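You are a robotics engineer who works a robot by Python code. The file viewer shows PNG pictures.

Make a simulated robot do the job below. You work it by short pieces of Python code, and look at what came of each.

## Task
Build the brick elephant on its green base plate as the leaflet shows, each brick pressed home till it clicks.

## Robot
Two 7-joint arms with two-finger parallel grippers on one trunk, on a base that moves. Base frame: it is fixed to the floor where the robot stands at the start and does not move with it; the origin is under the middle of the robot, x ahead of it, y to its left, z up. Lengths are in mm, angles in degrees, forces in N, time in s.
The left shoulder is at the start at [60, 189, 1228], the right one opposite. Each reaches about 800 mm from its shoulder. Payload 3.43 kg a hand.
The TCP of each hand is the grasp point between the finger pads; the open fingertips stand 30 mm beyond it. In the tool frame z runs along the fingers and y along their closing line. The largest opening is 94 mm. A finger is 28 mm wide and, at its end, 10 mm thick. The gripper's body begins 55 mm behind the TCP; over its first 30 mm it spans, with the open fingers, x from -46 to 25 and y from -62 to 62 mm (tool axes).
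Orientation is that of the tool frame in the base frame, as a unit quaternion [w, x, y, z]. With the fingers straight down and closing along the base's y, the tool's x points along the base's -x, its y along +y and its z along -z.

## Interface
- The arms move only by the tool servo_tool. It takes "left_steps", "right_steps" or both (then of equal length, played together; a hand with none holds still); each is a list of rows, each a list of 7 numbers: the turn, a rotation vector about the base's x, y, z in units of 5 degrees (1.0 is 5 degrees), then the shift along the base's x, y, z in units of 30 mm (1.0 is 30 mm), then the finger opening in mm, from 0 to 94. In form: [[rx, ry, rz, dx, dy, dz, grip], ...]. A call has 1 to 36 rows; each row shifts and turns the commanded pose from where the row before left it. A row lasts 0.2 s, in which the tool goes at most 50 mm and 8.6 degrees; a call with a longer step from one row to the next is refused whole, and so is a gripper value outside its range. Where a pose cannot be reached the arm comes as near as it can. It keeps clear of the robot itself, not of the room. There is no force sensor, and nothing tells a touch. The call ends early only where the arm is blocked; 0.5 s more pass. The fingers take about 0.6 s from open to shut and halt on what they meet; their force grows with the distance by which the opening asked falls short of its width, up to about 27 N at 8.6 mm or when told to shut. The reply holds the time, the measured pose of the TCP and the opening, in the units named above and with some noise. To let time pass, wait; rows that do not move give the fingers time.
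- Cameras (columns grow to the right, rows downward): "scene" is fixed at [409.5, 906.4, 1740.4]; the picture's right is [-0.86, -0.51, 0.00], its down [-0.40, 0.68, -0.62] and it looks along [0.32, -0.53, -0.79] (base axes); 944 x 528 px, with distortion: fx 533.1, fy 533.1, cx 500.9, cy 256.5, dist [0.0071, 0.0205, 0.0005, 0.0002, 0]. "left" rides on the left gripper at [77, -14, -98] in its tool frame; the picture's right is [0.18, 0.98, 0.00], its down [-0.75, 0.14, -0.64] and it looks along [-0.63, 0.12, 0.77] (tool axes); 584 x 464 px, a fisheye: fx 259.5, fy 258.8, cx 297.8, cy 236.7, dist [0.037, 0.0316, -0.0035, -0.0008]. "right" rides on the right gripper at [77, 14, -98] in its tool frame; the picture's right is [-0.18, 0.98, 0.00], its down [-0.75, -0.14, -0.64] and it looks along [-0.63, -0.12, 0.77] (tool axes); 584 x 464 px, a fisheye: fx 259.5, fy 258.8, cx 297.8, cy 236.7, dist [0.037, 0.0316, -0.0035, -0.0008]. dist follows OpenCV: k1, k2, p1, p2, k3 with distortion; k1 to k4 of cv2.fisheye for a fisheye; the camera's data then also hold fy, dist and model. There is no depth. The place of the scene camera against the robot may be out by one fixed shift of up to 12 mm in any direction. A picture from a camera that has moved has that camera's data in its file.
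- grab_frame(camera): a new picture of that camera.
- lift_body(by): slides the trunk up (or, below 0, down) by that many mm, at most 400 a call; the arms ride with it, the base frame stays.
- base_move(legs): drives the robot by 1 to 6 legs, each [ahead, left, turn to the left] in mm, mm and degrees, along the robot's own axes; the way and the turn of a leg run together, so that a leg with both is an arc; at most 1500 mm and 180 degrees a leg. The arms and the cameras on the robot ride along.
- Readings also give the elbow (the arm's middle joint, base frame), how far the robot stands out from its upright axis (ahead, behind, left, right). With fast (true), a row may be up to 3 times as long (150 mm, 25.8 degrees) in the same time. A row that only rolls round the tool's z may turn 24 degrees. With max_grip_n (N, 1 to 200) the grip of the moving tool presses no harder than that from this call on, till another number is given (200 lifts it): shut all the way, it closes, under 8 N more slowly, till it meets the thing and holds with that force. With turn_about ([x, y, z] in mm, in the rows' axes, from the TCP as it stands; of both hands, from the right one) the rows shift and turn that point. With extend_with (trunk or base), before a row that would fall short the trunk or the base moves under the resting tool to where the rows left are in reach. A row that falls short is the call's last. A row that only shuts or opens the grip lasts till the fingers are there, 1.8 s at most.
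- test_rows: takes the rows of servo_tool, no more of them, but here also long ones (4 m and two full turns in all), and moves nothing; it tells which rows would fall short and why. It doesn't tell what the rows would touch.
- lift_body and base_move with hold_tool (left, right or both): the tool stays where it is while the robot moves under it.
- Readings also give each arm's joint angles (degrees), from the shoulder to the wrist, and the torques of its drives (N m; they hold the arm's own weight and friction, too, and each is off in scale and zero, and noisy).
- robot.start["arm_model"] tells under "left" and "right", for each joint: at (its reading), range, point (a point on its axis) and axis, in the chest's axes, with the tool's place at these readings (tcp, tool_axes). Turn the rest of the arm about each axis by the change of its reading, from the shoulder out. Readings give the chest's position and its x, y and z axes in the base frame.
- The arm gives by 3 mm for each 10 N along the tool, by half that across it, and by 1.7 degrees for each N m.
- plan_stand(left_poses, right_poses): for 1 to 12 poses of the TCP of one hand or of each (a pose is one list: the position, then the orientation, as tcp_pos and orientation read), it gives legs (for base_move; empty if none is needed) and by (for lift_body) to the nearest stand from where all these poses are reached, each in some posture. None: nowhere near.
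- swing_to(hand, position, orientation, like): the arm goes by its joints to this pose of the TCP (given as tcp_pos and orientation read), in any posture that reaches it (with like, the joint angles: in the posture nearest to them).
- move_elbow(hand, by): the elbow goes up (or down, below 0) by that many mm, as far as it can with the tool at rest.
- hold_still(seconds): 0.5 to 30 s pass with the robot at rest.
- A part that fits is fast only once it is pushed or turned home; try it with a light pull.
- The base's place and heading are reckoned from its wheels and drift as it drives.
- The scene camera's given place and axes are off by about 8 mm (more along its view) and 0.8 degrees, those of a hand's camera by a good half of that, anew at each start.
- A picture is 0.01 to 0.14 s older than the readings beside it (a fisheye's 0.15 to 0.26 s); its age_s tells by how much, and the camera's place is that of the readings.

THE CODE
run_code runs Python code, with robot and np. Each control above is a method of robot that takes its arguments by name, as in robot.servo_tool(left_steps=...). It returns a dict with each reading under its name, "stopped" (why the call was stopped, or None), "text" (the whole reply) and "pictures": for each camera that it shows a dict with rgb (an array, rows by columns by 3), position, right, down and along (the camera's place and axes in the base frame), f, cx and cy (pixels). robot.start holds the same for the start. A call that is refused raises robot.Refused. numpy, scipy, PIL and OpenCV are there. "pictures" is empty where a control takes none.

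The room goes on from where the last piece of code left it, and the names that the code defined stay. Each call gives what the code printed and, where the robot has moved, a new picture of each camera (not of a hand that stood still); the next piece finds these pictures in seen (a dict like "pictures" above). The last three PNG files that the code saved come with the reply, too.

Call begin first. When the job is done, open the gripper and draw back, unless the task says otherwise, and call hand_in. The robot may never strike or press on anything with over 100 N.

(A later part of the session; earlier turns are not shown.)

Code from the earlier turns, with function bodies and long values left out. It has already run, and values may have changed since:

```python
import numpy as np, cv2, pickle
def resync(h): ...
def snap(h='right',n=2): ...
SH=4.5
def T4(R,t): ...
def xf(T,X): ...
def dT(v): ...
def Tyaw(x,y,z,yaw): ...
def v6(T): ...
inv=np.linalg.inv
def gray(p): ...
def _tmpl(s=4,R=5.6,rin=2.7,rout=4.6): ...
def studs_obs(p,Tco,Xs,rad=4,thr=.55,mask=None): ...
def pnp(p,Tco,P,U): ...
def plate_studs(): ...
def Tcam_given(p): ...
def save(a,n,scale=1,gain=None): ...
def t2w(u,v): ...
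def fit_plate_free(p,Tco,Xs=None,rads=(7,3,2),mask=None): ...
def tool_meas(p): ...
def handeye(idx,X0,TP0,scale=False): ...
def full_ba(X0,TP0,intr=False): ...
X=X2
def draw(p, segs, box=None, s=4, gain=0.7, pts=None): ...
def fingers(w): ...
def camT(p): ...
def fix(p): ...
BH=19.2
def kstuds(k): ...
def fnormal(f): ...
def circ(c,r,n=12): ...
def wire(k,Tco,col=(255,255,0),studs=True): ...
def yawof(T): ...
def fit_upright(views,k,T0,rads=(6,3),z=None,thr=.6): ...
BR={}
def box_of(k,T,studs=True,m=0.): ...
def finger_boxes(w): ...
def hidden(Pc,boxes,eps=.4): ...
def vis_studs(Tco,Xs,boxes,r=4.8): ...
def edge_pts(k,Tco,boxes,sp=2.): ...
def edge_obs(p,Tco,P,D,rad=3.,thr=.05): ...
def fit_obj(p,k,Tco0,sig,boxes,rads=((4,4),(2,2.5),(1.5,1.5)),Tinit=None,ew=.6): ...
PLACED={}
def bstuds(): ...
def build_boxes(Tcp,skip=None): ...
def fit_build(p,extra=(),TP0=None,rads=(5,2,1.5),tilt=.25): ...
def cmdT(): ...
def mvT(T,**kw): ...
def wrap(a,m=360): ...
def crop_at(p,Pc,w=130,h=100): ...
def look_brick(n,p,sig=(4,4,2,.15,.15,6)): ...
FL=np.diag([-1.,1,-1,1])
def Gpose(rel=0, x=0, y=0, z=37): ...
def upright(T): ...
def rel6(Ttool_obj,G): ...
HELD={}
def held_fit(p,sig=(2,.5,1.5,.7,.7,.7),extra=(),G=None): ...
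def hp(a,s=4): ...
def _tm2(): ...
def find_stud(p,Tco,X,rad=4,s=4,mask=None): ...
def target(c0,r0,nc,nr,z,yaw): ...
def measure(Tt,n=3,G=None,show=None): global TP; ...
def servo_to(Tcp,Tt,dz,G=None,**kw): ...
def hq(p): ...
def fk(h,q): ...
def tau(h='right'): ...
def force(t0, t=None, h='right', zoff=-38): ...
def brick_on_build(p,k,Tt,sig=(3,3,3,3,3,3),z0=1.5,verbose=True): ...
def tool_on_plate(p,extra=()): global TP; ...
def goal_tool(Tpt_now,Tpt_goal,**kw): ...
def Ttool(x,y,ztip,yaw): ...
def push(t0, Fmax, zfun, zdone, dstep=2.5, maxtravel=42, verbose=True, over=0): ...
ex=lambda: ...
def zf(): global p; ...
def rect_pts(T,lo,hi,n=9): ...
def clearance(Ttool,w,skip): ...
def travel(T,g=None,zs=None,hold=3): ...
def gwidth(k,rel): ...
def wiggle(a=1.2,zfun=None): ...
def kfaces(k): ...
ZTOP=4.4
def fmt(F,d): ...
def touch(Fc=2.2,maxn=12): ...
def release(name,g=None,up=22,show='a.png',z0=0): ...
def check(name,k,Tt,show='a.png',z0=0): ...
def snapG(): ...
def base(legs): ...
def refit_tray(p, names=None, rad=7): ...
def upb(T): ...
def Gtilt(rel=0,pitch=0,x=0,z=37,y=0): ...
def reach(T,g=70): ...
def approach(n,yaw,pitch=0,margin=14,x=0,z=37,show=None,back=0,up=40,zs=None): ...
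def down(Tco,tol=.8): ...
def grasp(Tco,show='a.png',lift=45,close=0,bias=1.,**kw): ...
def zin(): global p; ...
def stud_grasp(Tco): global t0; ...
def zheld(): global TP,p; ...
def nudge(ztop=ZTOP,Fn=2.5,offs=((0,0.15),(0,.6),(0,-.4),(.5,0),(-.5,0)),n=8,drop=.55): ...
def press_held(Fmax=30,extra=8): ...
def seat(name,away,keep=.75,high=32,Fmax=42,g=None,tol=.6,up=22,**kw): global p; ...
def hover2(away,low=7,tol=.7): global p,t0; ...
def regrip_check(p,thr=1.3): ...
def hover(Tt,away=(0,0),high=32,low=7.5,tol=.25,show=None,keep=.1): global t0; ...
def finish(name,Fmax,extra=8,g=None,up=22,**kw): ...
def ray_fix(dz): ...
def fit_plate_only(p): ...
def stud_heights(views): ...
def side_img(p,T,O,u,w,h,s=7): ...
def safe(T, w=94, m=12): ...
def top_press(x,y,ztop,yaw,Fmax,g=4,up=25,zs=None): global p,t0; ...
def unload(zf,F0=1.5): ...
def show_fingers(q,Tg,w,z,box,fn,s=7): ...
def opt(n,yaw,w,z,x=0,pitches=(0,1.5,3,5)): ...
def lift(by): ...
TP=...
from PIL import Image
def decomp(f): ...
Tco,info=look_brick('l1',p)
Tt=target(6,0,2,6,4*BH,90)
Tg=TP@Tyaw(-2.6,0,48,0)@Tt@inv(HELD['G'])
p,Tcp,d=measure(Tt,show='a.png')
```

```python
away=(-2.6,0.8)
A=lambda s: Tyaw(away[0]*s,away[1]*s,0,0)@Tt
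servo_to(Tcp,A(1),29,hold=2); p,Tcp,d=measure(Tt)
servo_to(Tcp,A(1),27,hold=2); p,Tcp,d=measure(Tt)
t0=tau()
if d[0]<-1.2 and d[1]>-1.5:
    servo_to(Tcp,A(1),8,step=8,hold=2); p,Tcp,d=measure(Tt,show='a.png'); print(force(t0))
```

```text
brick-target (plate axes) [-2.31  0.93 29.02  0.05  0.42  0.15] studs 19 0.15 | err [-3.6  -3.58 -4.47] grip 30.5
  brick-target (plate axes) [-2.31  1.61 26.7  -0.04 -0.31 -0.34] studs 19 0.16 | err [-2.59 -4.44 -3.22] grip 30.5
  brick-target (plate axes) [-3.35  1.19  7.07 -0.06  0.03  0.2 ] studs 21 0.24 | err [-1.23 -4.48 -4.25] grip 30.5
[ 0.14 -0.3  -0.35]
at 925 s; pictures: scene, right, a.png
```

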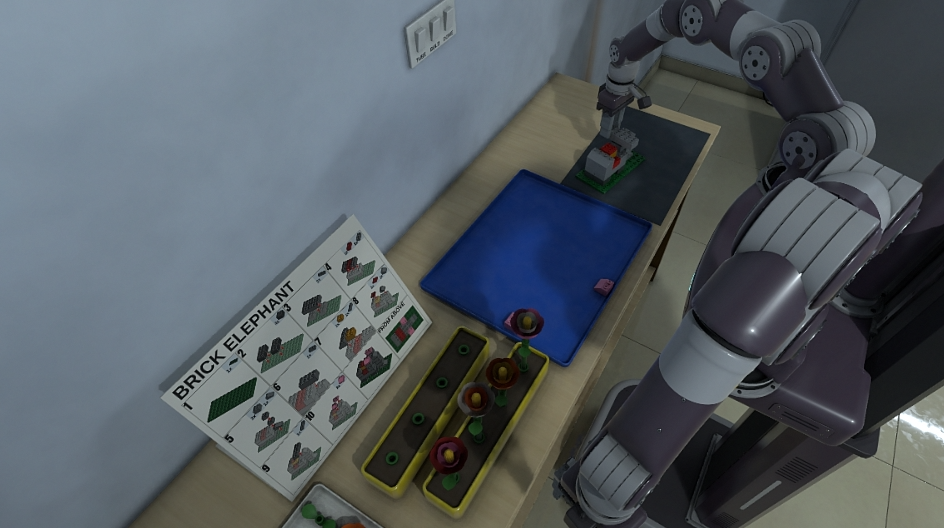

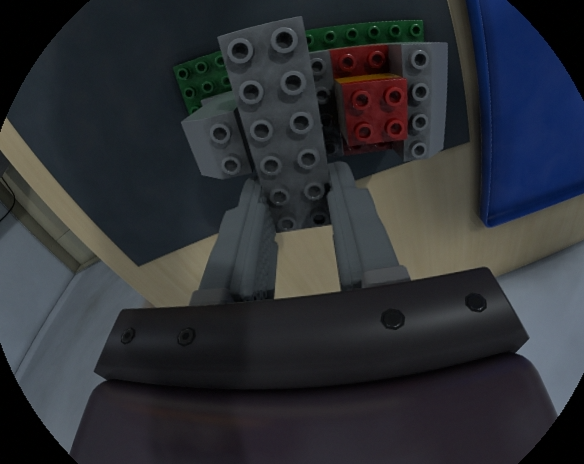

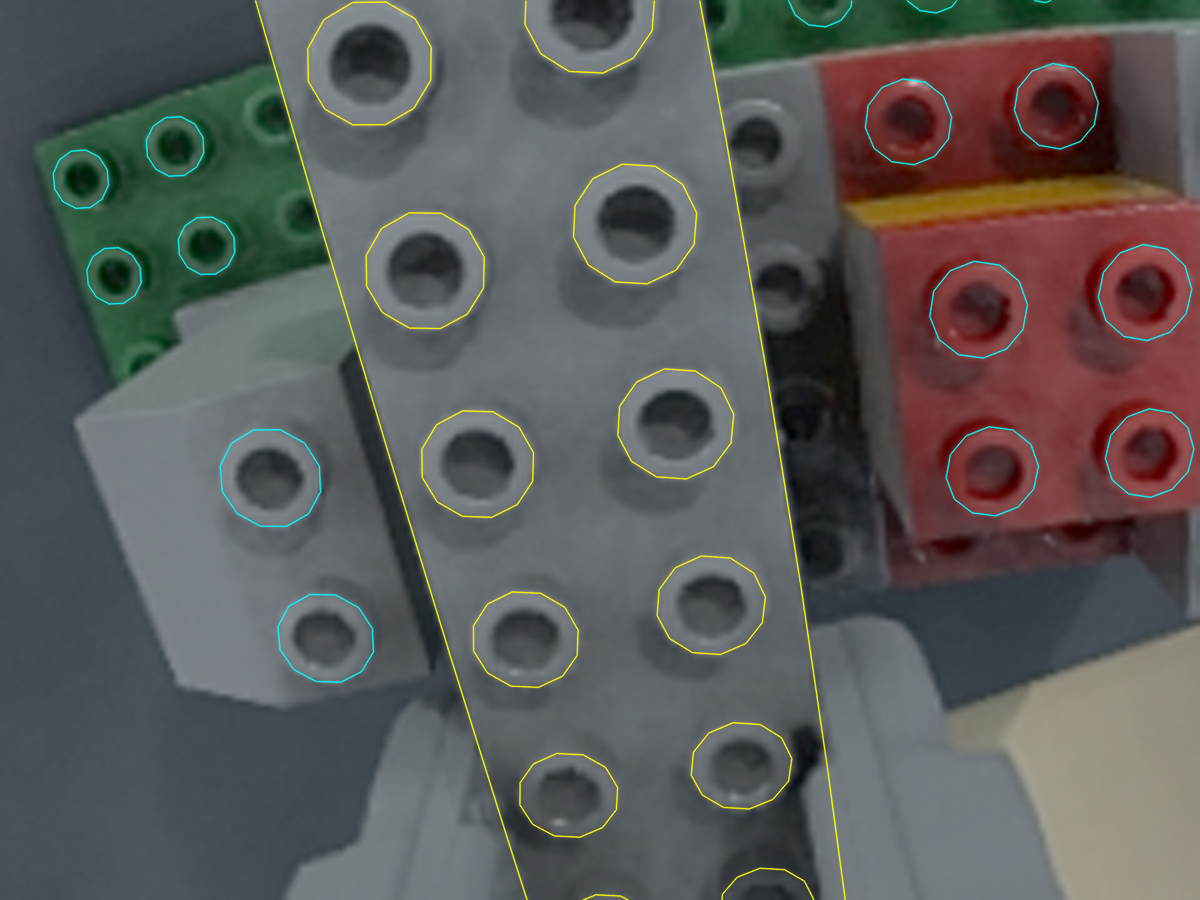

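```python
for i in range(4):
    servo_to(Tcp,Tyaw(-0.6,0,0,0)@Tt,7.0,hold=2); p,Tcp,d=measure(Tt)
    if abs(d[0]+.6)<.5 and abs(d[1])<.5 and abs(d[5])<.35 and np.abs(d[3:5]).max()<.5: break
print(force(t0)); t0=tau()
d=touch(); print(d, ZTOP)
```

```text
brick-target (plate axes) [-0.62  0.31  7.09 -0.02  0.02  0.24] studs 21 0.22 | err [-1.28 -4.19 -4.32] grip 30.5
[ 0.08 -0.18 -0.06]
  touch F [-0.6 -0.  -4.9] d [-1.34 -0.38  3.98 -0.07 -0.11  0.21]
[-1.34 -0.38  3.98 -0.07 -0.11  0.21] 4.4
at 928 s; pictures: scene, right
```

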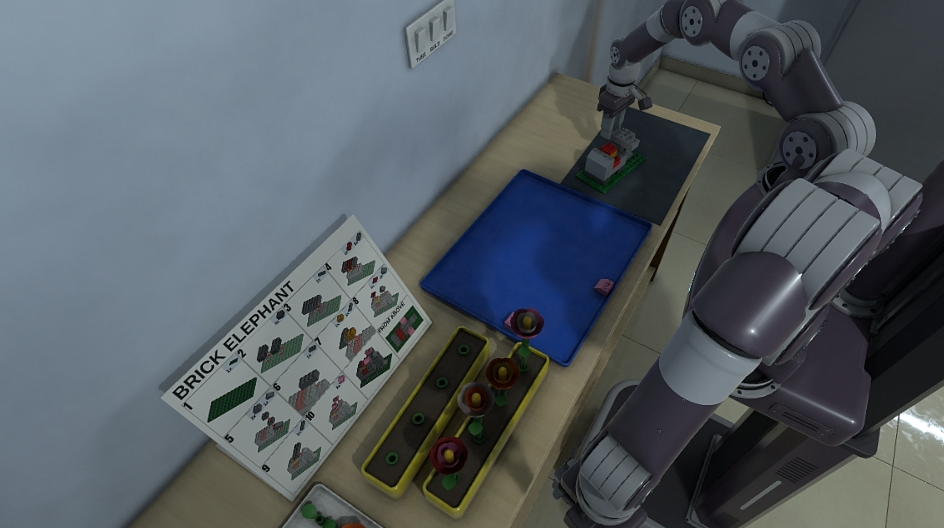

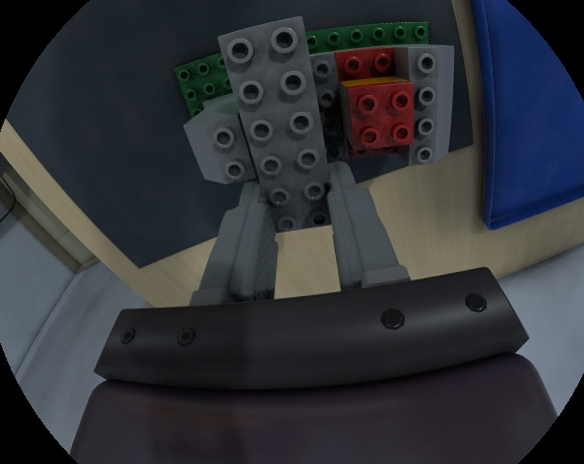

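```python
ray_fix(ZTOP-d[2]); ok=nudge(); print(ok)
p=snap(n=3); Tco,info=held_fit(p,sig=(1,.4,1,.7,.7,.5)); print(rel6(X@Tco,HELD['G']),info)
```

```text
nudge (0, 0.15) F [-0.6 -0.  -4.9] d [-1.38 -0.51  4.39 -0.07 -0.11  0.21] [-0. -0.]
   nudge (0, 0.15) F [-0.  -0.2 -0.9] d [-0.66 -0.24  4.43 -0.16 -0.05  0.19] [ 0.8 -0. ]
   nudge (0, 0.15) F [-0.  -1.4 -2.5] d [ 0.22 -0.09  3.56 -0.17  0.03  0.09] [0.9 0.7]
drop
[-0.12  0.02  0.57  0.06 -0.12  0.06] {'ns': 12, 'ne': 82, 'es': 0.19, 'ee': 0.26, 'sd': array([0.07, 0.11, 0.1 , 0.3 , 0.17, 0.06])}
at 929 s; pictures: scene
```

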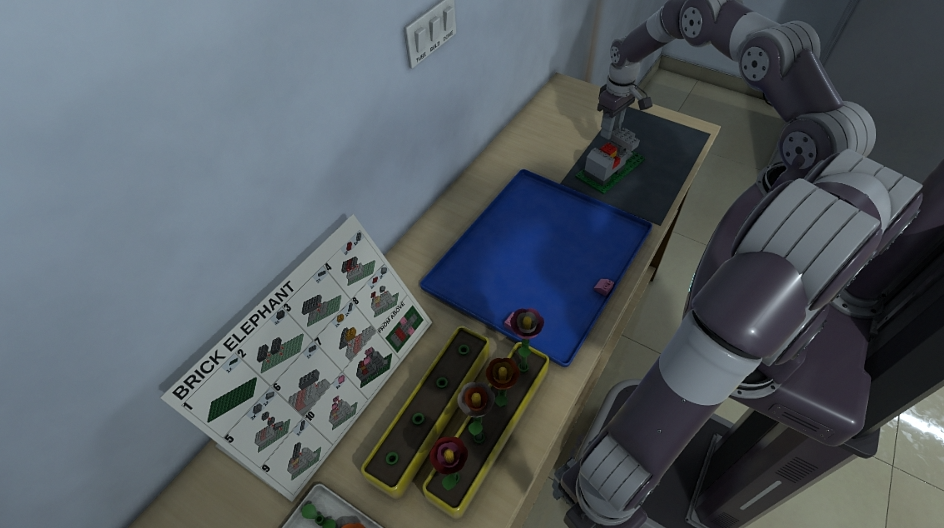

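```python
G_in=X@Tco
for i in range(7):
    c0,done,log=push(t0,13,zheld,0.8,dstep=1.2,maxtravel=1.0)
    p=snap(n=2); Tco2,info=held_fit(p,sig=(1,.4,1,.7,1.5,.5)); s=rel6(X@Tco2,G_in); print('      slip',s)
    if done or -log[-1][0]>13 or np.abs(s[3:5]).max()>.6: break
```

```text
travel 1.2 F [ 0.01 -1.77 -4.19] z [ 0.23 -0.1   3.41 -0.21  0.06  0.06]
      slip [ 0.   -0.01 -0.    0.04  0.    0.  ]
   travel 1.2 F [ 0.34 -2.02 -6.34] z [ 0.24 -0.11  3.29 -0.25  0.04  0.04]
      slip [-0.    0.01 -0.   -0.01  0.01  0.  ]
   travel 1.2 F [ 0.47 -2.21 -8.19] z [ 0.24 -0.1   3.13 -0.3   0.03  0.03]
      slip [-0.01  0.05 -0.   -0.08 -0.01  0.  ]
   travel 1.2 F [  0.77  -2.33 -10.26] z [ 0.26 -0.11  2.97 -0.37  0.01  0.02]
      slip [ 0.    0.04 -0.01 -0.05  0.01 -0.  ]
   travel 1.2 F [  0.82  -2.49 -10.34] z [ 0.23 -0.11  2.25 -0.41 -0.01  0.04]
      slip [-0.02  0.11  0.02 -0.22 -0.   -0.01]
   travel 1.2 F [  0.08  -1.26 -10.57] z [ 0.23 -0.1   1.53 -0.32 -0.06  0.07]
      slip [-0.02  0.23  0.03 -0.52 -0.01 -0.03]
   travel 1.2 F [  0.25  -0.87 -12.39] z [ 0.21 -0.12  0.18 -0.26 -0.12  0.11]
      slip [ 0.    0.07 -0.02 -0.15  0.02  0.01]
at 933 s; pictures: scene, right
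```

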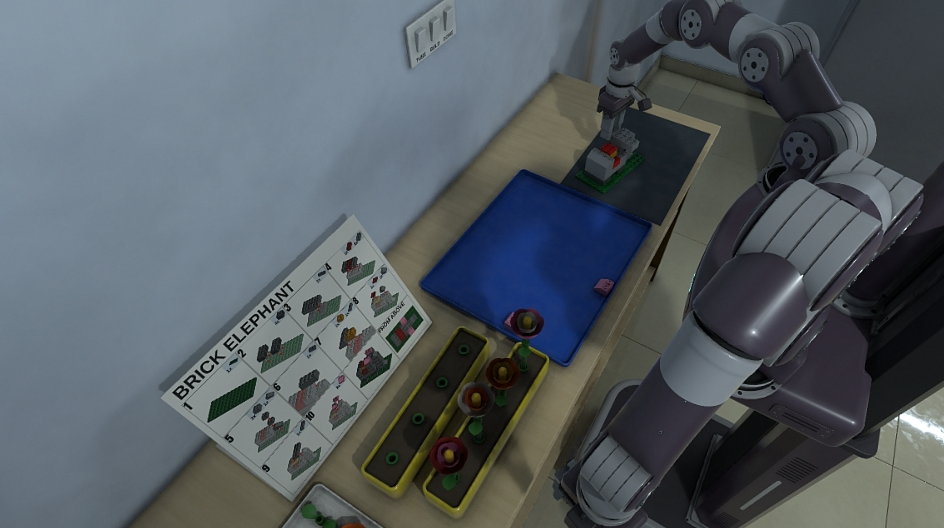

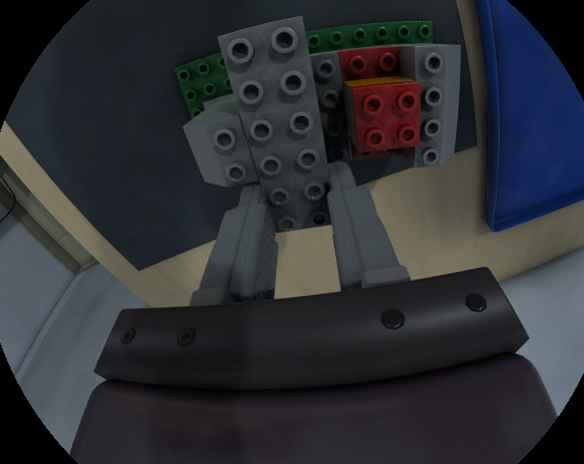

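```python
release('ears',g=44,up=28)
top_press(16,0,5*BH+SH,90,26,g=5,up=25,zs=915)
print(PLACED['ears'][0],TP[:3,3],yawof(TP))
```

```text
unloaded F [0.3 0.1 0.9] d [ 0.22 -0.1   0.17 -0.1  -0.07  0.1 ]
  on build [ 0.26  0.05 -0.43  0.04 -0.4  -0.01] 24 {'ns': 12, 'ne': 108, 'es': 0.09, 'ee': 0.27, 'sd': array([0.09, 0.15, 0.14, 0.39, 0.22, 0.05])}
  start [-0.74 -0.21  4.  ]
  F,z [(0, 2.08), (1, 0.98), (6, -0.25), (9, -0.28), (13, -0.3), (17, -0.33), (23, -0.33), (27, -0.34)] xy [-0.53 -0.6 ]
B62 [ 693.32 -189.35  768.95] -103.05147896557037
at 947 s; pictures: scene, right, a.png
```

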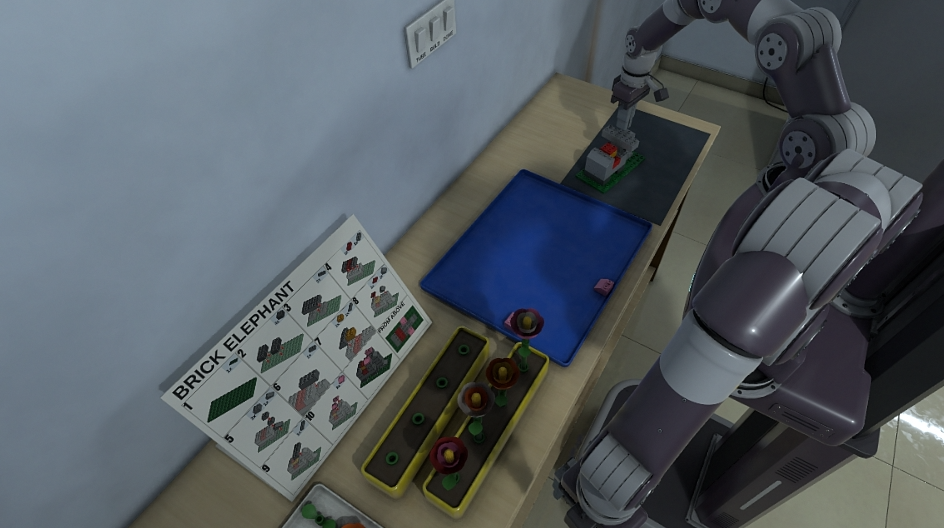

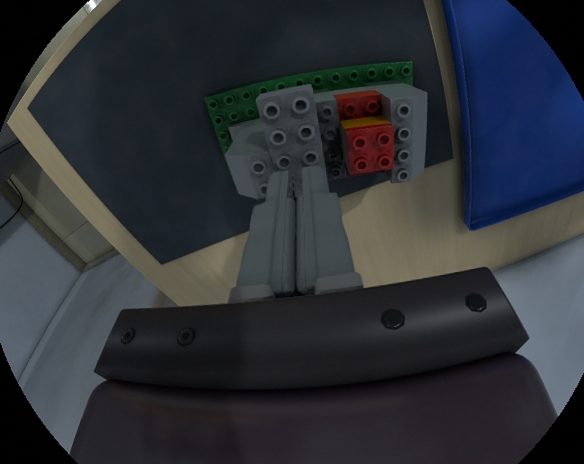

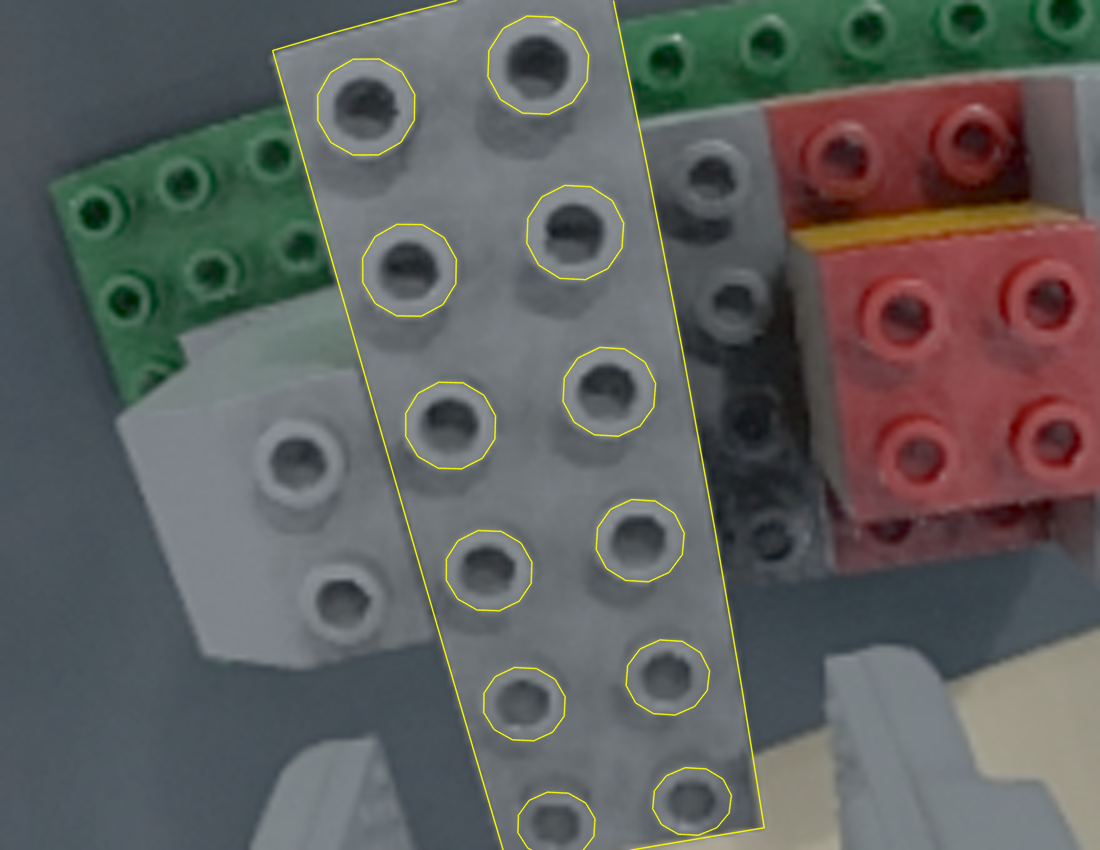

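```python
print(decomp(opt)); print(decomp(clearance)); print(decomp(show_fingers)); print(decomp(refit_tray))
for n in BR: print(n,BR[n][1][:3,3],yawof(BR[n][1]))
for n,y in (('p2',-5),('p1',-5)):
    print(opt(n,y,44,34.5))
import os; print(os.listdir('.'))
```

```text
_=BR[n]; k=_0; T=_1; T=upb(T); rel=(round((wrap((yawof(T)-yaw))/90))*90); L126:; for in pitches (end L350); pitch=it; Tg=(T@inv(Gtilt(rel,pitch,x=x,z=z))); L204:; for in (0, 45) (end L272); zz=it; goto L204; L272:; []+reach((Tyaw(0,0,zz,0)@Tg))[0]; zz=pitch; ?(print,n,yaw,zz,clearance((Tg@dT([]+(0, 0, 30, 0, 0, 0))),w,n)[0]); goto L126; L350:; ?; return None; ?; zz=?; <RERAISE >
P=np.vstack([rect_pts(Ttool,(-14,(w/2)),(14,((w/2)+10))),rect_pts(Ttool,(-14,((-w/2)-10)),(14,(-w/2)))]); out=[]; L192:; for in BR.items() (end L582); _=it; n=_0; _=_1; k=_0; T=_1; IF_FALSE (nbool(==)skip) ->L222; goto L192; L222:; q=(abs(xf(inv(T),P)[(:,:2)])-(np.array(KIND[k][:2])*8)); out.append((round(float(np.min(np.linalg.norm(np.maximum(q,0),axis=1))),1),n)); goto L192; L582:; ?; return (sorted(out)[:2],P[(:,:2)].min(0),P[(:,:2)].max(0))
_=box; x0=_0; x1=_1; y0=_2; y1=_3; im=np.clip(top(q,x0,x1,y0,y1,z,s),0,255); im=(255*((im/255)**0.6)).astype(np.uint8).copy(); L194:; for in (1, -1) (end L576); sg=it; P=xf(Tg,[[14,((sg*w)/2),30],[-14,((sg*w)/2),30],[-14,(sg*((w/2)+10)),30],[14,(sg*((w/2)+10)),30]]); cv2.polylines(im,[np.round(np.c_[(((y1-P[(:,1)])*s),((x1-P[(:,0)])*s))]).astype(np.int32)],True,(255, 255, 0),1,cv2.LINE_AA); goto L194; L576:; ?; save(im,fn); return None
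C=inv(camT(p)); v=np.zeros(4); c=np.array([]+(700, 180, 0.0)); fb=finger_boxes(p['grip']); <SET_FUNCTION_ATTRIBUTE closure>; D=lam{<CALL_FUNCTION_EX >; <CALL_FUNCTION_EX >; return (Tyaw@[]+-c+0)}; L192:; for in (rad,3,2) (end L822); r_=it; P=[]; U=[]; L248:; for in BR.items() (end L666); _=it; n=_0; _=_1; k=_0; T=_1; Tc=((C@D(v))@T); Xs=vis_studs(Tc,kstuds(k),fb); IF_TRUE (len(Xs)bool(==)0) ->L492; IF_FALSE ((-(Tc[(:3,3)]@Tc[(:3,2)])/np.linalg.norm(Tc[(:3,3)]))bool(<)0.6) ->L496; L492:; goto L248; L496:; _=studs_obs(p,Tc,Xs,r_,0.6,GM); a=_0; b=_1; _=_2; IF_TRUE len(a) ->L576; goto L248; L576:; P.append(xf(T,a)); U.append(b); goto L248; L666:; (c); P=np.vstack(P); U=np.vstack(U); <SET_FUNCTION_ATTRIBUTE closure>; r=(C,D,P,U,p)(lam{return np.r_[((projc(p,xf((C@D(v)),P))-U).ravel(),(v/[]+(20, 20, 5, 2)))]},v,loss='cauchy',f_scale=1.0); v=r.x; goto L192; L822:; least_squares; print('tray shift',v,len(P),np.median(abs(r.fun))); L960:; for in BR (end L1032); n=it; BR[n][1]=(D(v)@BR[n][1]); goto L960; L1032:; ?; return D(v)
p1 [671.36 384.5  763.79] 175.1810038674899
p2 [545.12 195.19 764.36] -5.352215842542296
p2 -5 0 [True, True] [(171.0, 'p1')]
p2 -5 1.5 [True, True] [(171.0, 'p1')]
p2 -5 3 [True, True] [(171.0, 'p1')]
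p2 -5 5 [True, True] [(171.1, 'p1')]
None
p1 -5 0 [True, True] [(171.1, 'p2')]
p1 -5 1.5 [True, True] [(171.1, 'p2')]
p1 -5 3 [True, True] [(171.1, 'p2')]
p1 -5 5 [True, True] [(171.1, 'p2')]
None
['now.json', 'lib13.py', '.link', 'lib9.py', 'lib3.py', 'cal.pkl', '.new', 'lib12.py', 'lib18.py', 'a.png', 'lib4.py', '.mark', 'lib8.py', 'c.png', 'lib11.py', '.shown', 'lib10.py', 'lib6.py', 'lib15.py', 'lib.py', 'lib20.py', 'lib14.py', 'lib2.py', 'printed.txt', 'lib5.py', 'lib7.py', 'pics', 'lib16.py', 'leaf.pkl', 'lib17.py', 'lib19.py', 'b.png']
at 947 s; pictures: scene
```

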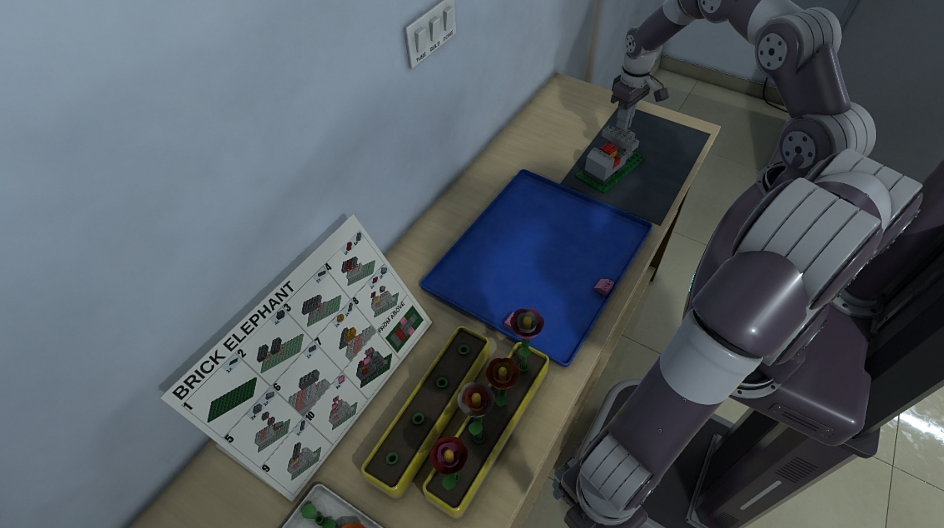

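```python
p,Tco,info=approach('p2',-5.3,margin=14,x=0,z=34.5,show='a.png',up=48,zs=960)
Tg=BR['p2'][1]@inv(HELD['G0']); c=BR['p2'][1][:3,3]; print(c,yawof(BR['p2'][1]))
show_fingers(fix(dict(p)),upb(BR['p2'][1])@inv(HELD['G0']),46,770,(c[0]-45,c[0]+45,c[1]-55,c[1]+55),'b.png')
```

```text
p2 rel 0 tool [545.12 195.19 798.86] -5.352215842542296 clear ([(170.1, 'p1')], array([528.1 , 161.03]), array([562.14, 229.35]))
  hover [-1.06  5.45 43.65 -0.12 -0.07  0.62] {'ns': 2, 'ne': 99, 'es': 0.14, 'ee': 0.16, 'sd': array([0.18, 0.08, 0.42, 0.15, 0.13, 0.28])}
[544.53 195.46 765.47] -5.819500115146908
at 953 s; pictures: scene, right, a.png, b.png
```

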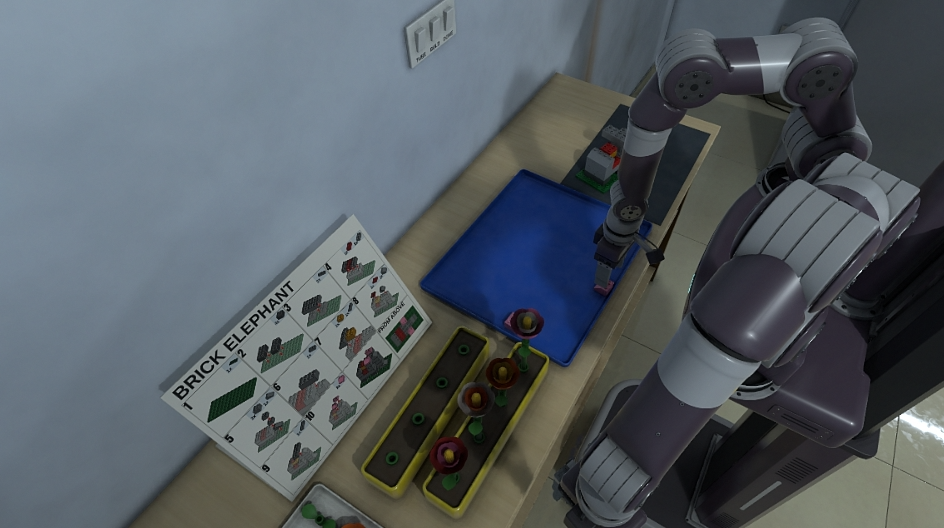

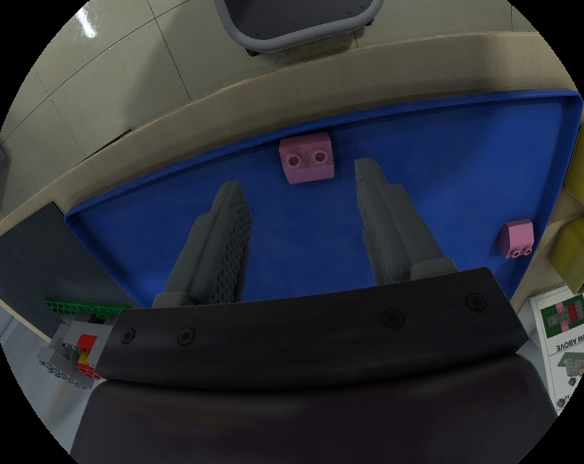

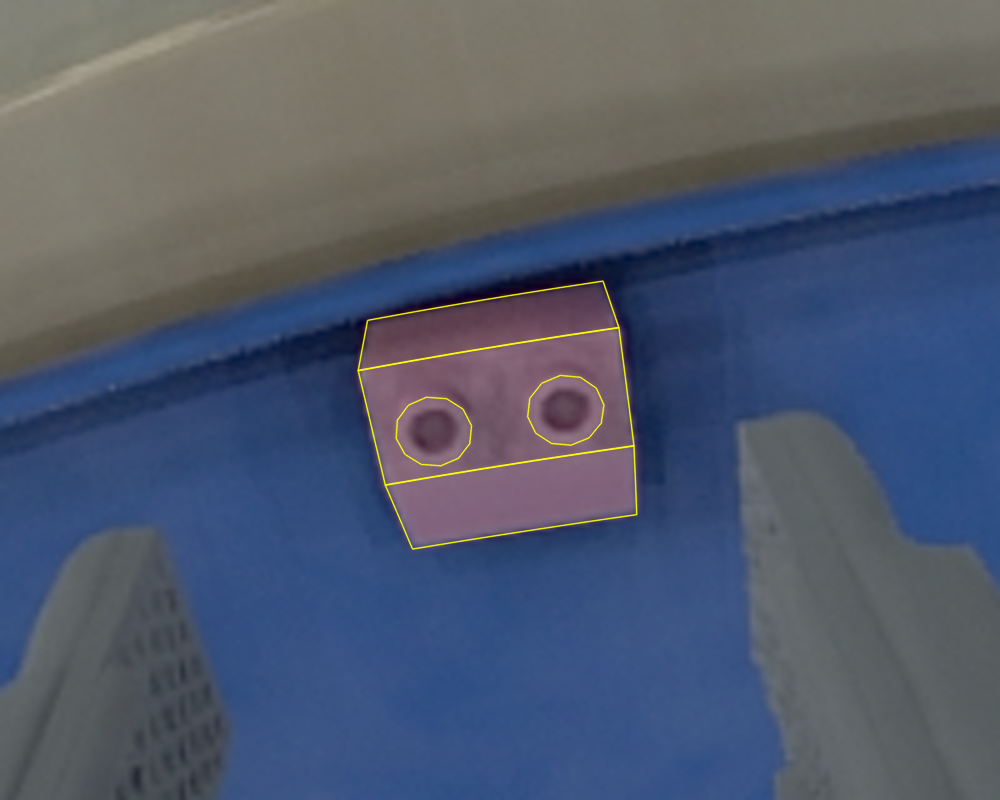

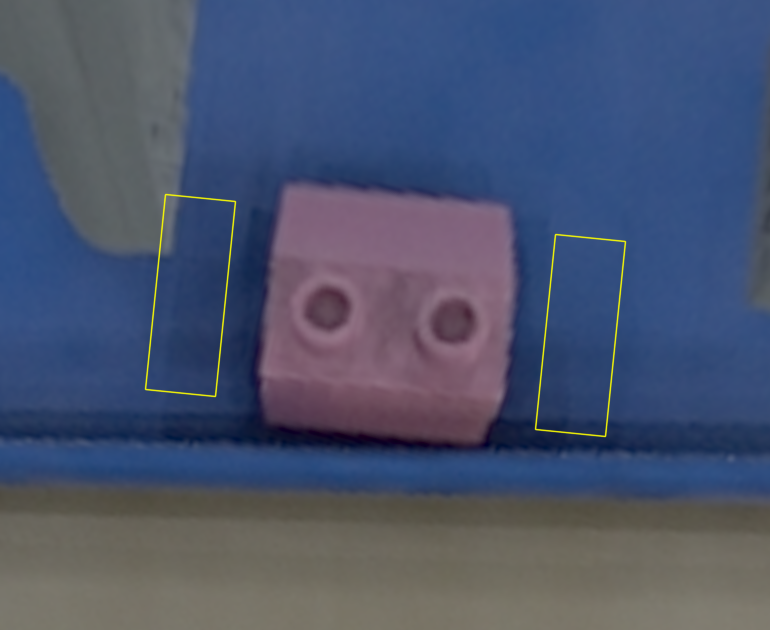

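```python
HELD['w']=44
grasp(Tco,show='a.png',lift=45,bias=.6)
print(HELD['G'])
```

```text
down [ 0.12 -0.02  0.06 -0.26  0.25 -0.38] 2 89 0.31
  held 30.4 [-0.31 -0.04  0.79 -0.27  0.17  0.25] {'ns': 2, 'ne': 61, 'es': 0.71, 'ee': 0.17, 'sd': array([0.2 , 0.13, 0.34, 0.3 , 0.22, 0.3 ])}
[[-1.   -0.    0.    0.02]
 [-0.    1.   -0.   -0.02]
 [ 0.   -0.   -1.   34.69]
 [ 0.    0.    0.    1.  ]]
at 958 s; pictures: scene, right, a.png
```

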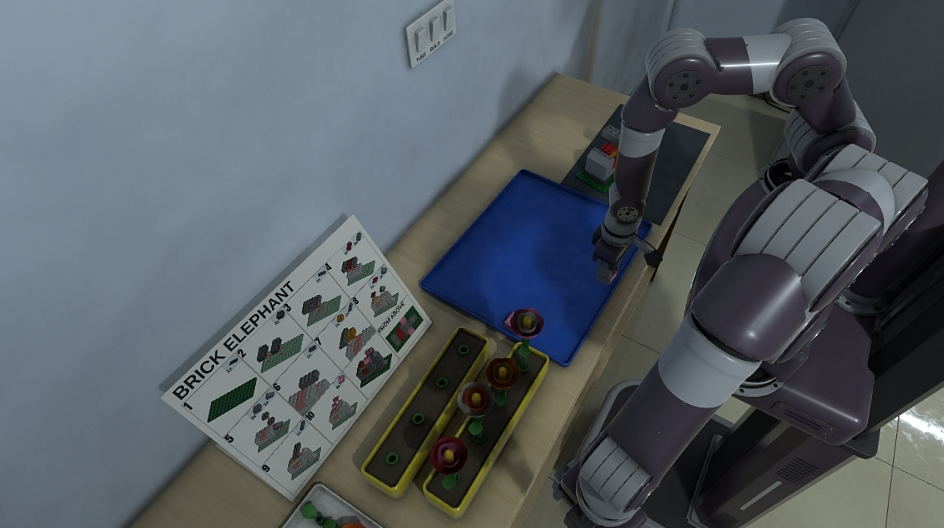

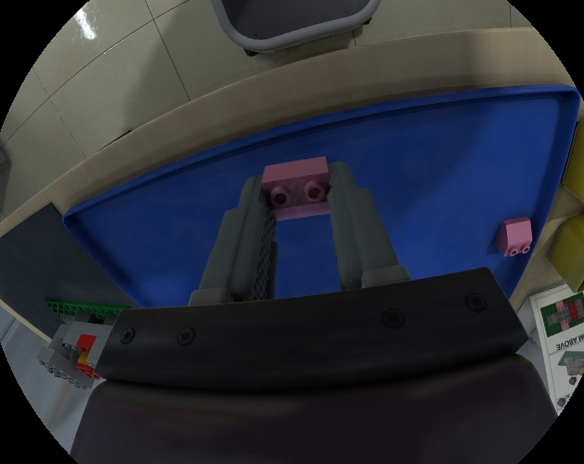

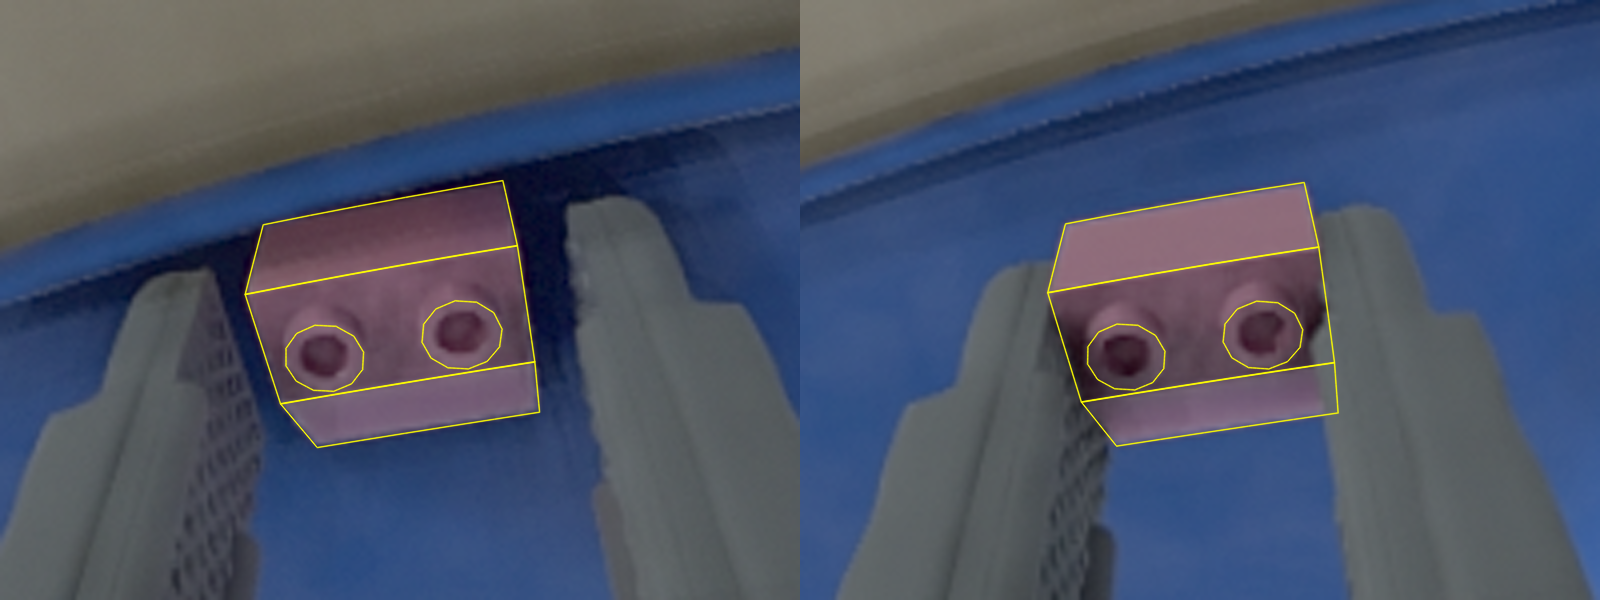

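```python
import pickle
L=pickle.load(open('leaf.pkl','rb'))
def desc(o,d=0):
    if isinstance(o,dict): return {k:desc(v,d+1) for k,v in list(o.items())[:8]} if d<1 else 'dict'+str(list(o)[:20])
    if isinstance(o,(list,tuple)): return [desc(v,d+1) for v in o[:12]]
    if isinstance(o,np.ndarray): return o.shape
    return type(o).__name__
print(desc(L))
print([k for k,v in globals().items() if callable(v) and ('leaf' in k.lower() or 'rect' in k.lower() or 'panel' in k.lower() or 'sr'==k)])
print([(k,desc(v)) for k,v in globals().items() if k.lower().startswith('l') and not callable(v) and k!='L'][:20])
```

```text
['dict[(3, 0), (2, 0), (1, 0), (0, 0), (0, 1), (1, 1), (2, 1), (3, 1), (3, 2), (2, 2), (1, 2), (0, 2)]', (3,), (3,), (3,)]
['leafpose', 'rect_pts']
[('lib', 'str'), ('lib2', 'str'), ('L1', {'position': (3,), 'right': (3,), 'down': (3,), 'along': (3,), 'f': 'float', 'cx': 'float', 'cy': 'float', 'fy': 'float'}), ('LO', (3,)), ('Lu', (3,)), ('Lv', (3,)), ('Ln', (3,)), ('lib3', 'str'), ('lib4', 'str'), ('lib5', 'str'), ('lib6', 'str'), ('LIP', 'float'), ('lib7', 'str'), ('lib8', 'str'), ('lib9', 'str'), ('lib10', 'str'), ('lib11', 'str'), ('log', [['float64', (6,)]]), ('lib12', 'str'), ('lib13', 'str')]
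at 958 s; pictures: none, as the robot has not moved
```

```python
LP=L[0]
print(desc(LP[(3,2)]))
def show_panel(key,fn,s=3):
    q=LP[key]; im=np.clip(q['rgb'],0,255).astype(np.uint8)
    im=im[40:330,130:470]; im=cv2.resize(im,None,fx=s,fy=s,interpolation=cv2.INTER_CUBIC)
    Image.fromarray(im).save(fn)
show_panel((3,2),'a.png',4); show_panel((2,2),'b.png',4); show_panel((1,2),'c.png',4)
```

```text
{'position': (3,), 'right': (3,), 'down': (3,), 'along': (3,), 'f': 'float', 'cx': 'float', 'cy': 'float', 'fy': 'float'}
at 958 s; pictures: a.png, b.png, c.png
```

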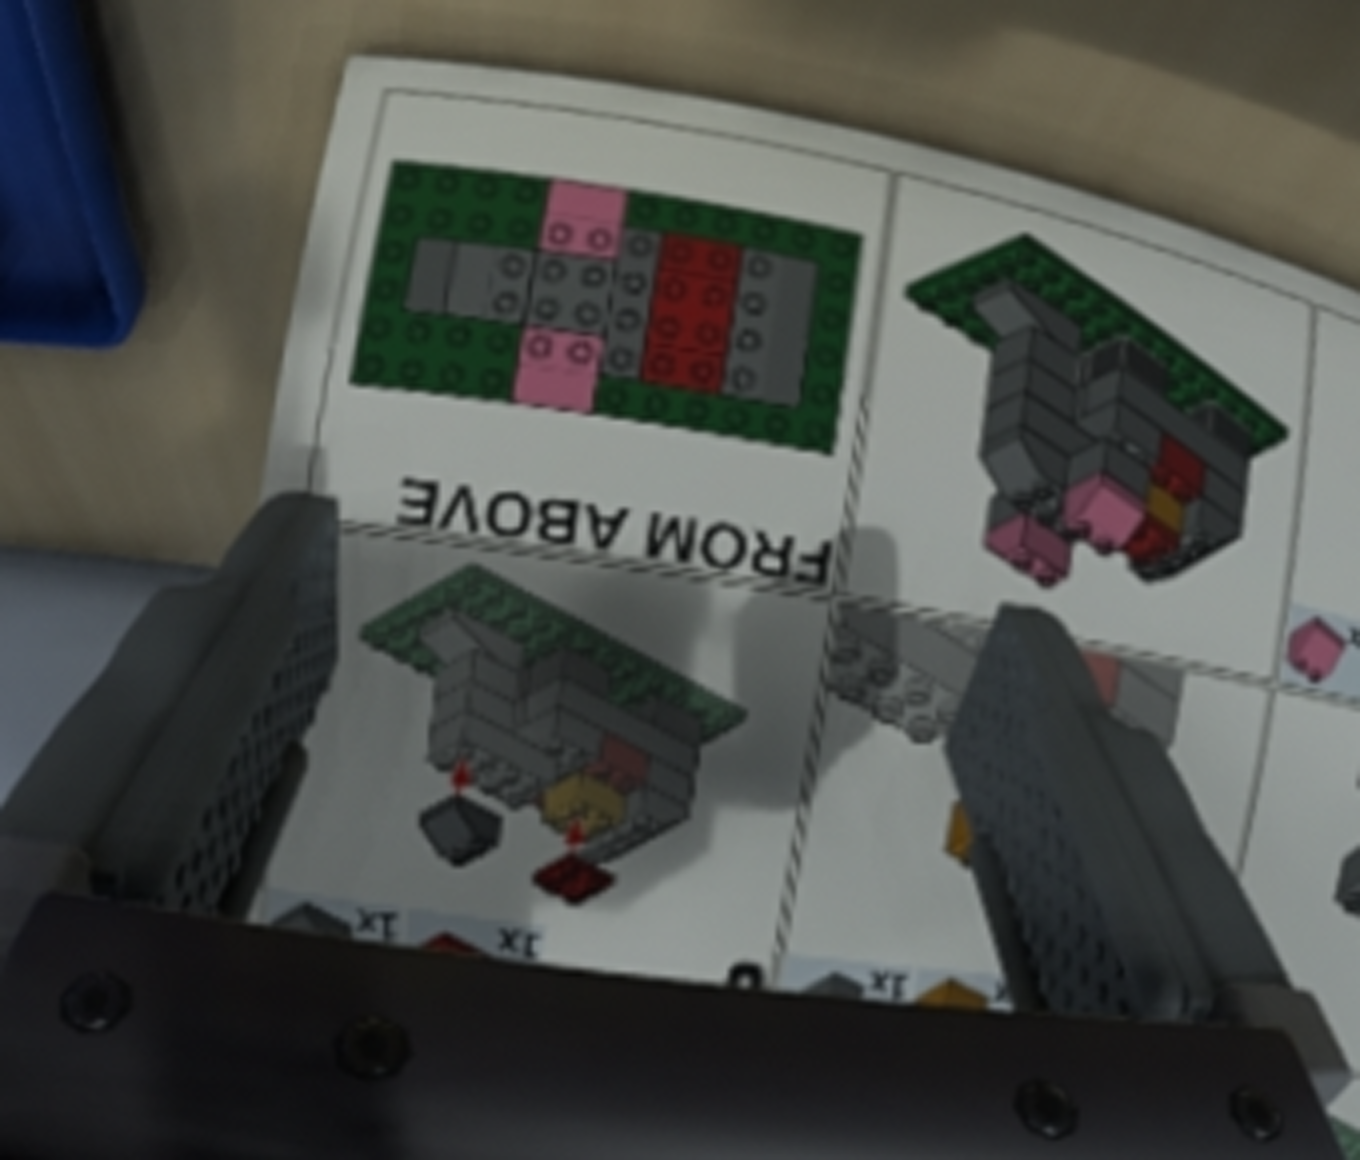

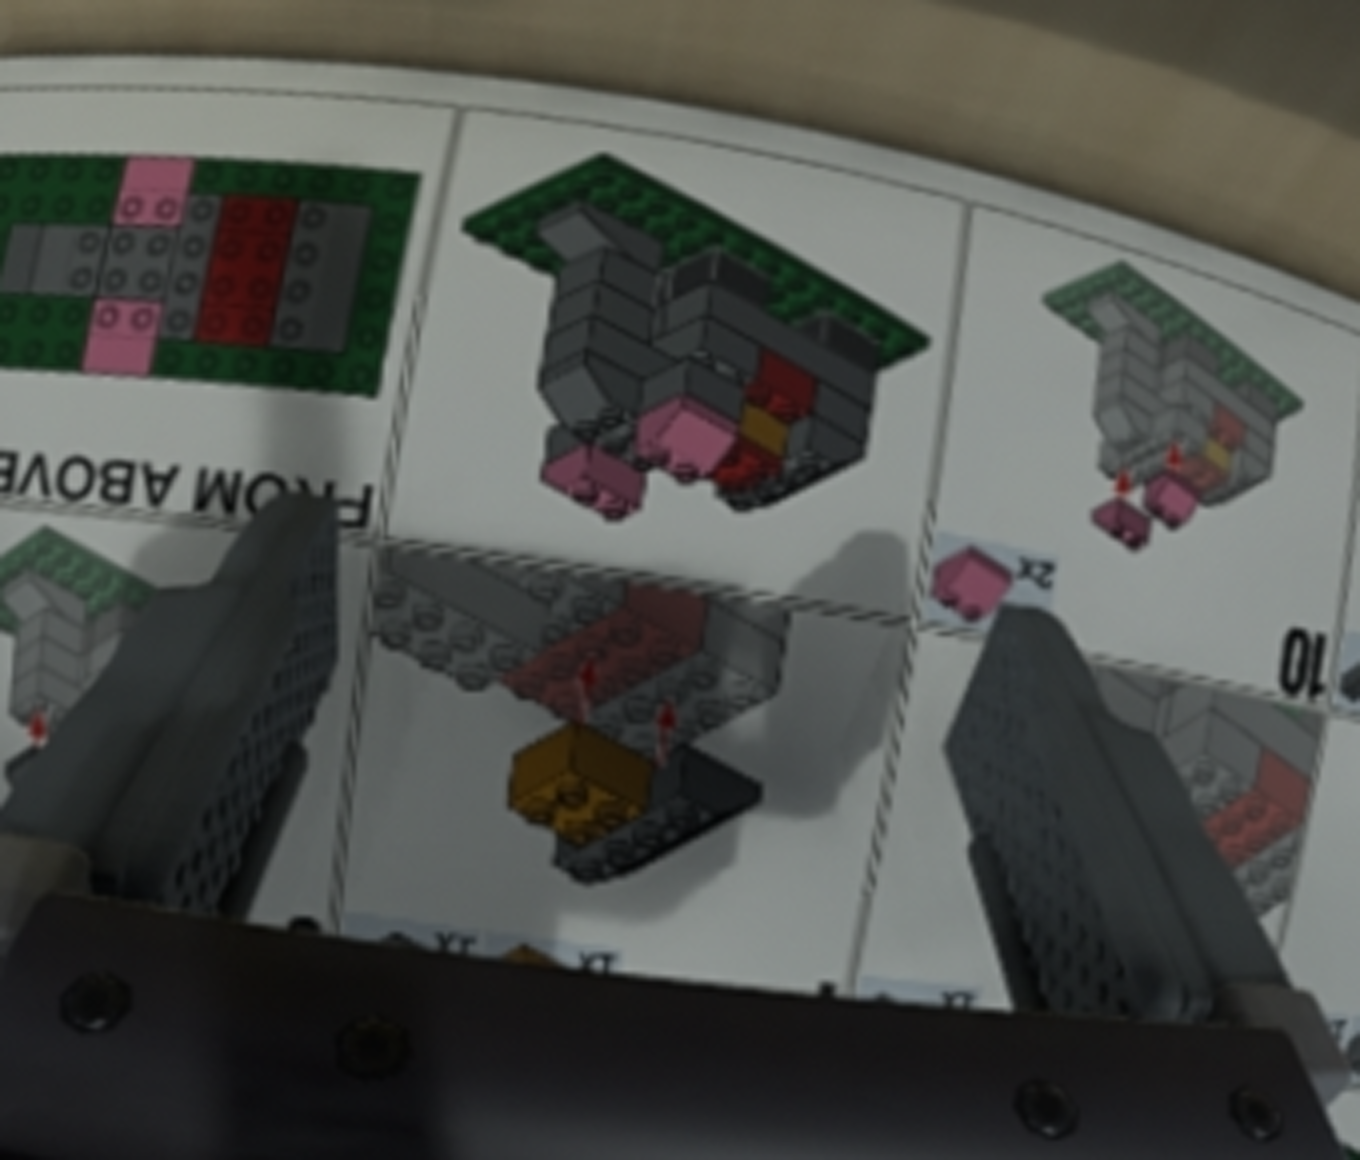

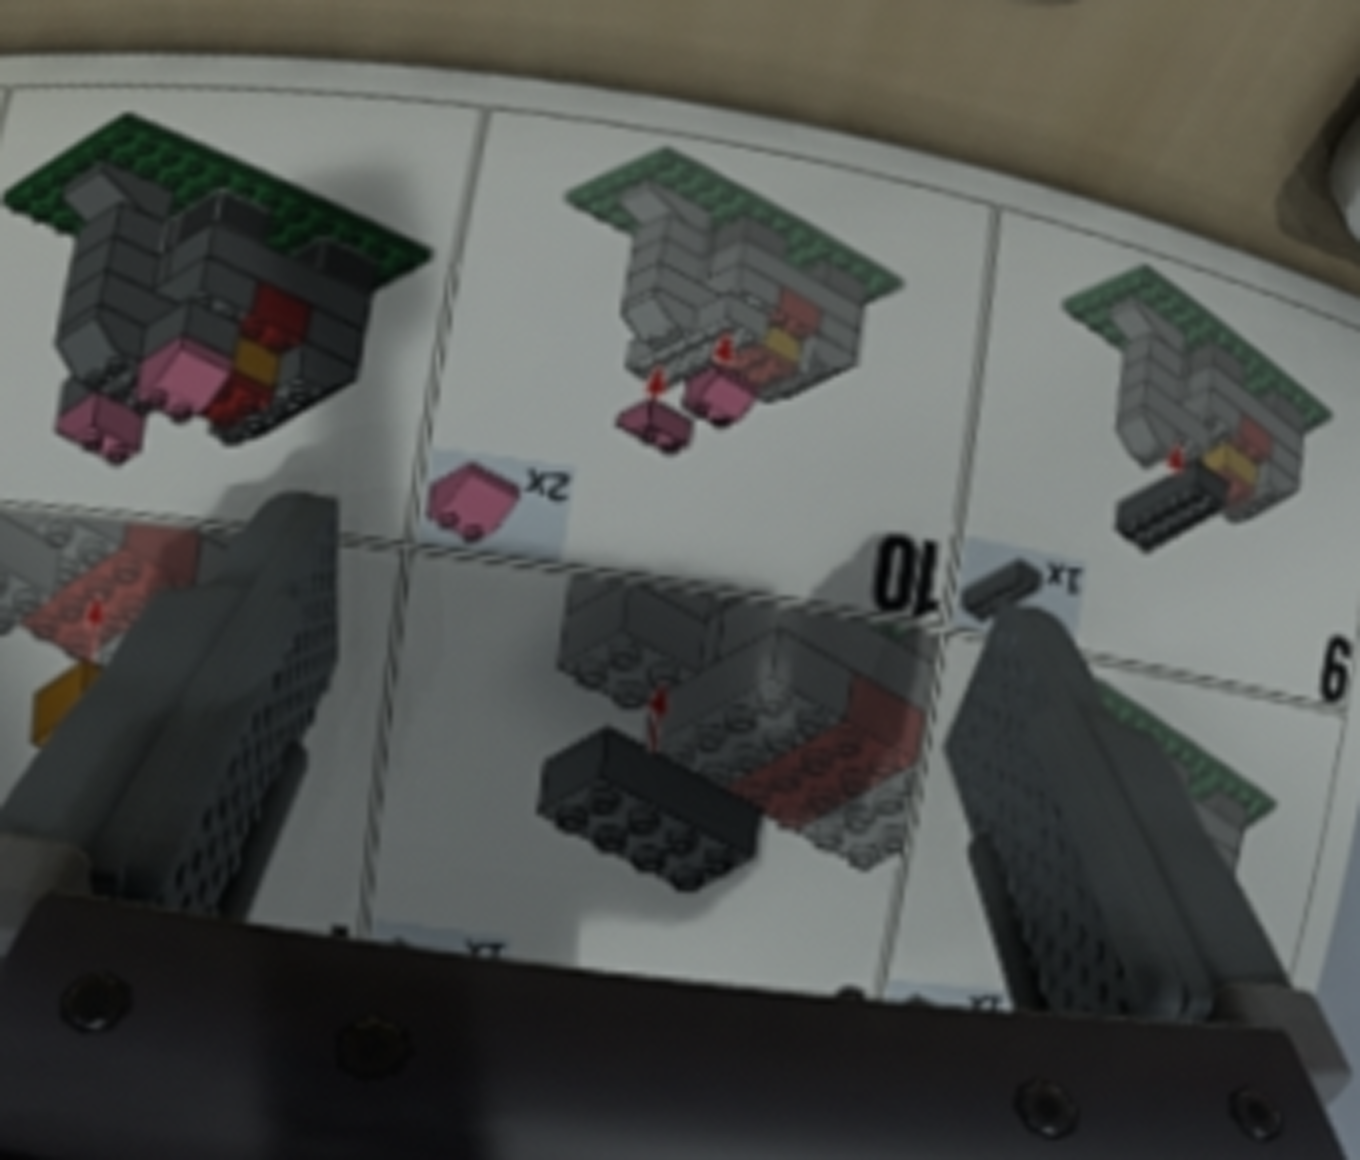

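```python
Tt=target(6,4,2,2,5*BH,90); print(Tt[:3,3], yawof(TP@Tt@inv(HELD['G'])@FL))
p,Tcp,d=hover(Tt,away=(0,0),high=30,tol=.45,show='a.png')
```

```text
[16. 32. 96.] -12.971471455797477
  brick-target (plate axes) [ 5.72 -1.92 30.07  0.07 -0.11  0.06] studs 34 0.17 | err [-2.27 -7.22 -1.83] grip 30.4
  in hand now [-0.69 -0.13  1.53 -0.14  0.71  0.21] 2 1.01 0.2
  brick-target (plate axes) [-0.18 -0.69 24.76  0.   -0.11  0.02] studs 35 0.16 | err [-2.68 -5.89 -2.67] grip 30.4
  brick-target (plate axes) [-0.46 -0.44  8.94  0.1  -0.09  0.07] studs 33 0.21 | err [-3.13 -5.05 -1.51] grip 30.4
  brick-target (plate axes) [ 0.18 -0.49  7.06 -0.39  0.3   0.09] studs 34 0.2 | err [-2.8  -6.35 -1.57] grip 30.4
  brick-target (plate axes) [ 0.32  1.18  7.7  -0.07 -0.09  0.07] studs 35 0.18 | err [-2.23 -4.64 -1.91] grip 30.4
  brick-target (plate axes) [-0.53 -0.28  7.53  0.29  0.25 -0.43] studs 33 0.19 | err [-1.91 -5.09 -2.7 ] grip 30.4
  brick-target (plate axes) [ 0.68 -0.1   7.27 -0.16 -0.07  0.08] studs 35 0.19 | err [-2.37 -4.42 -2.48] grip 30.4
at 969 s; pictures: scene, right, a.png
```

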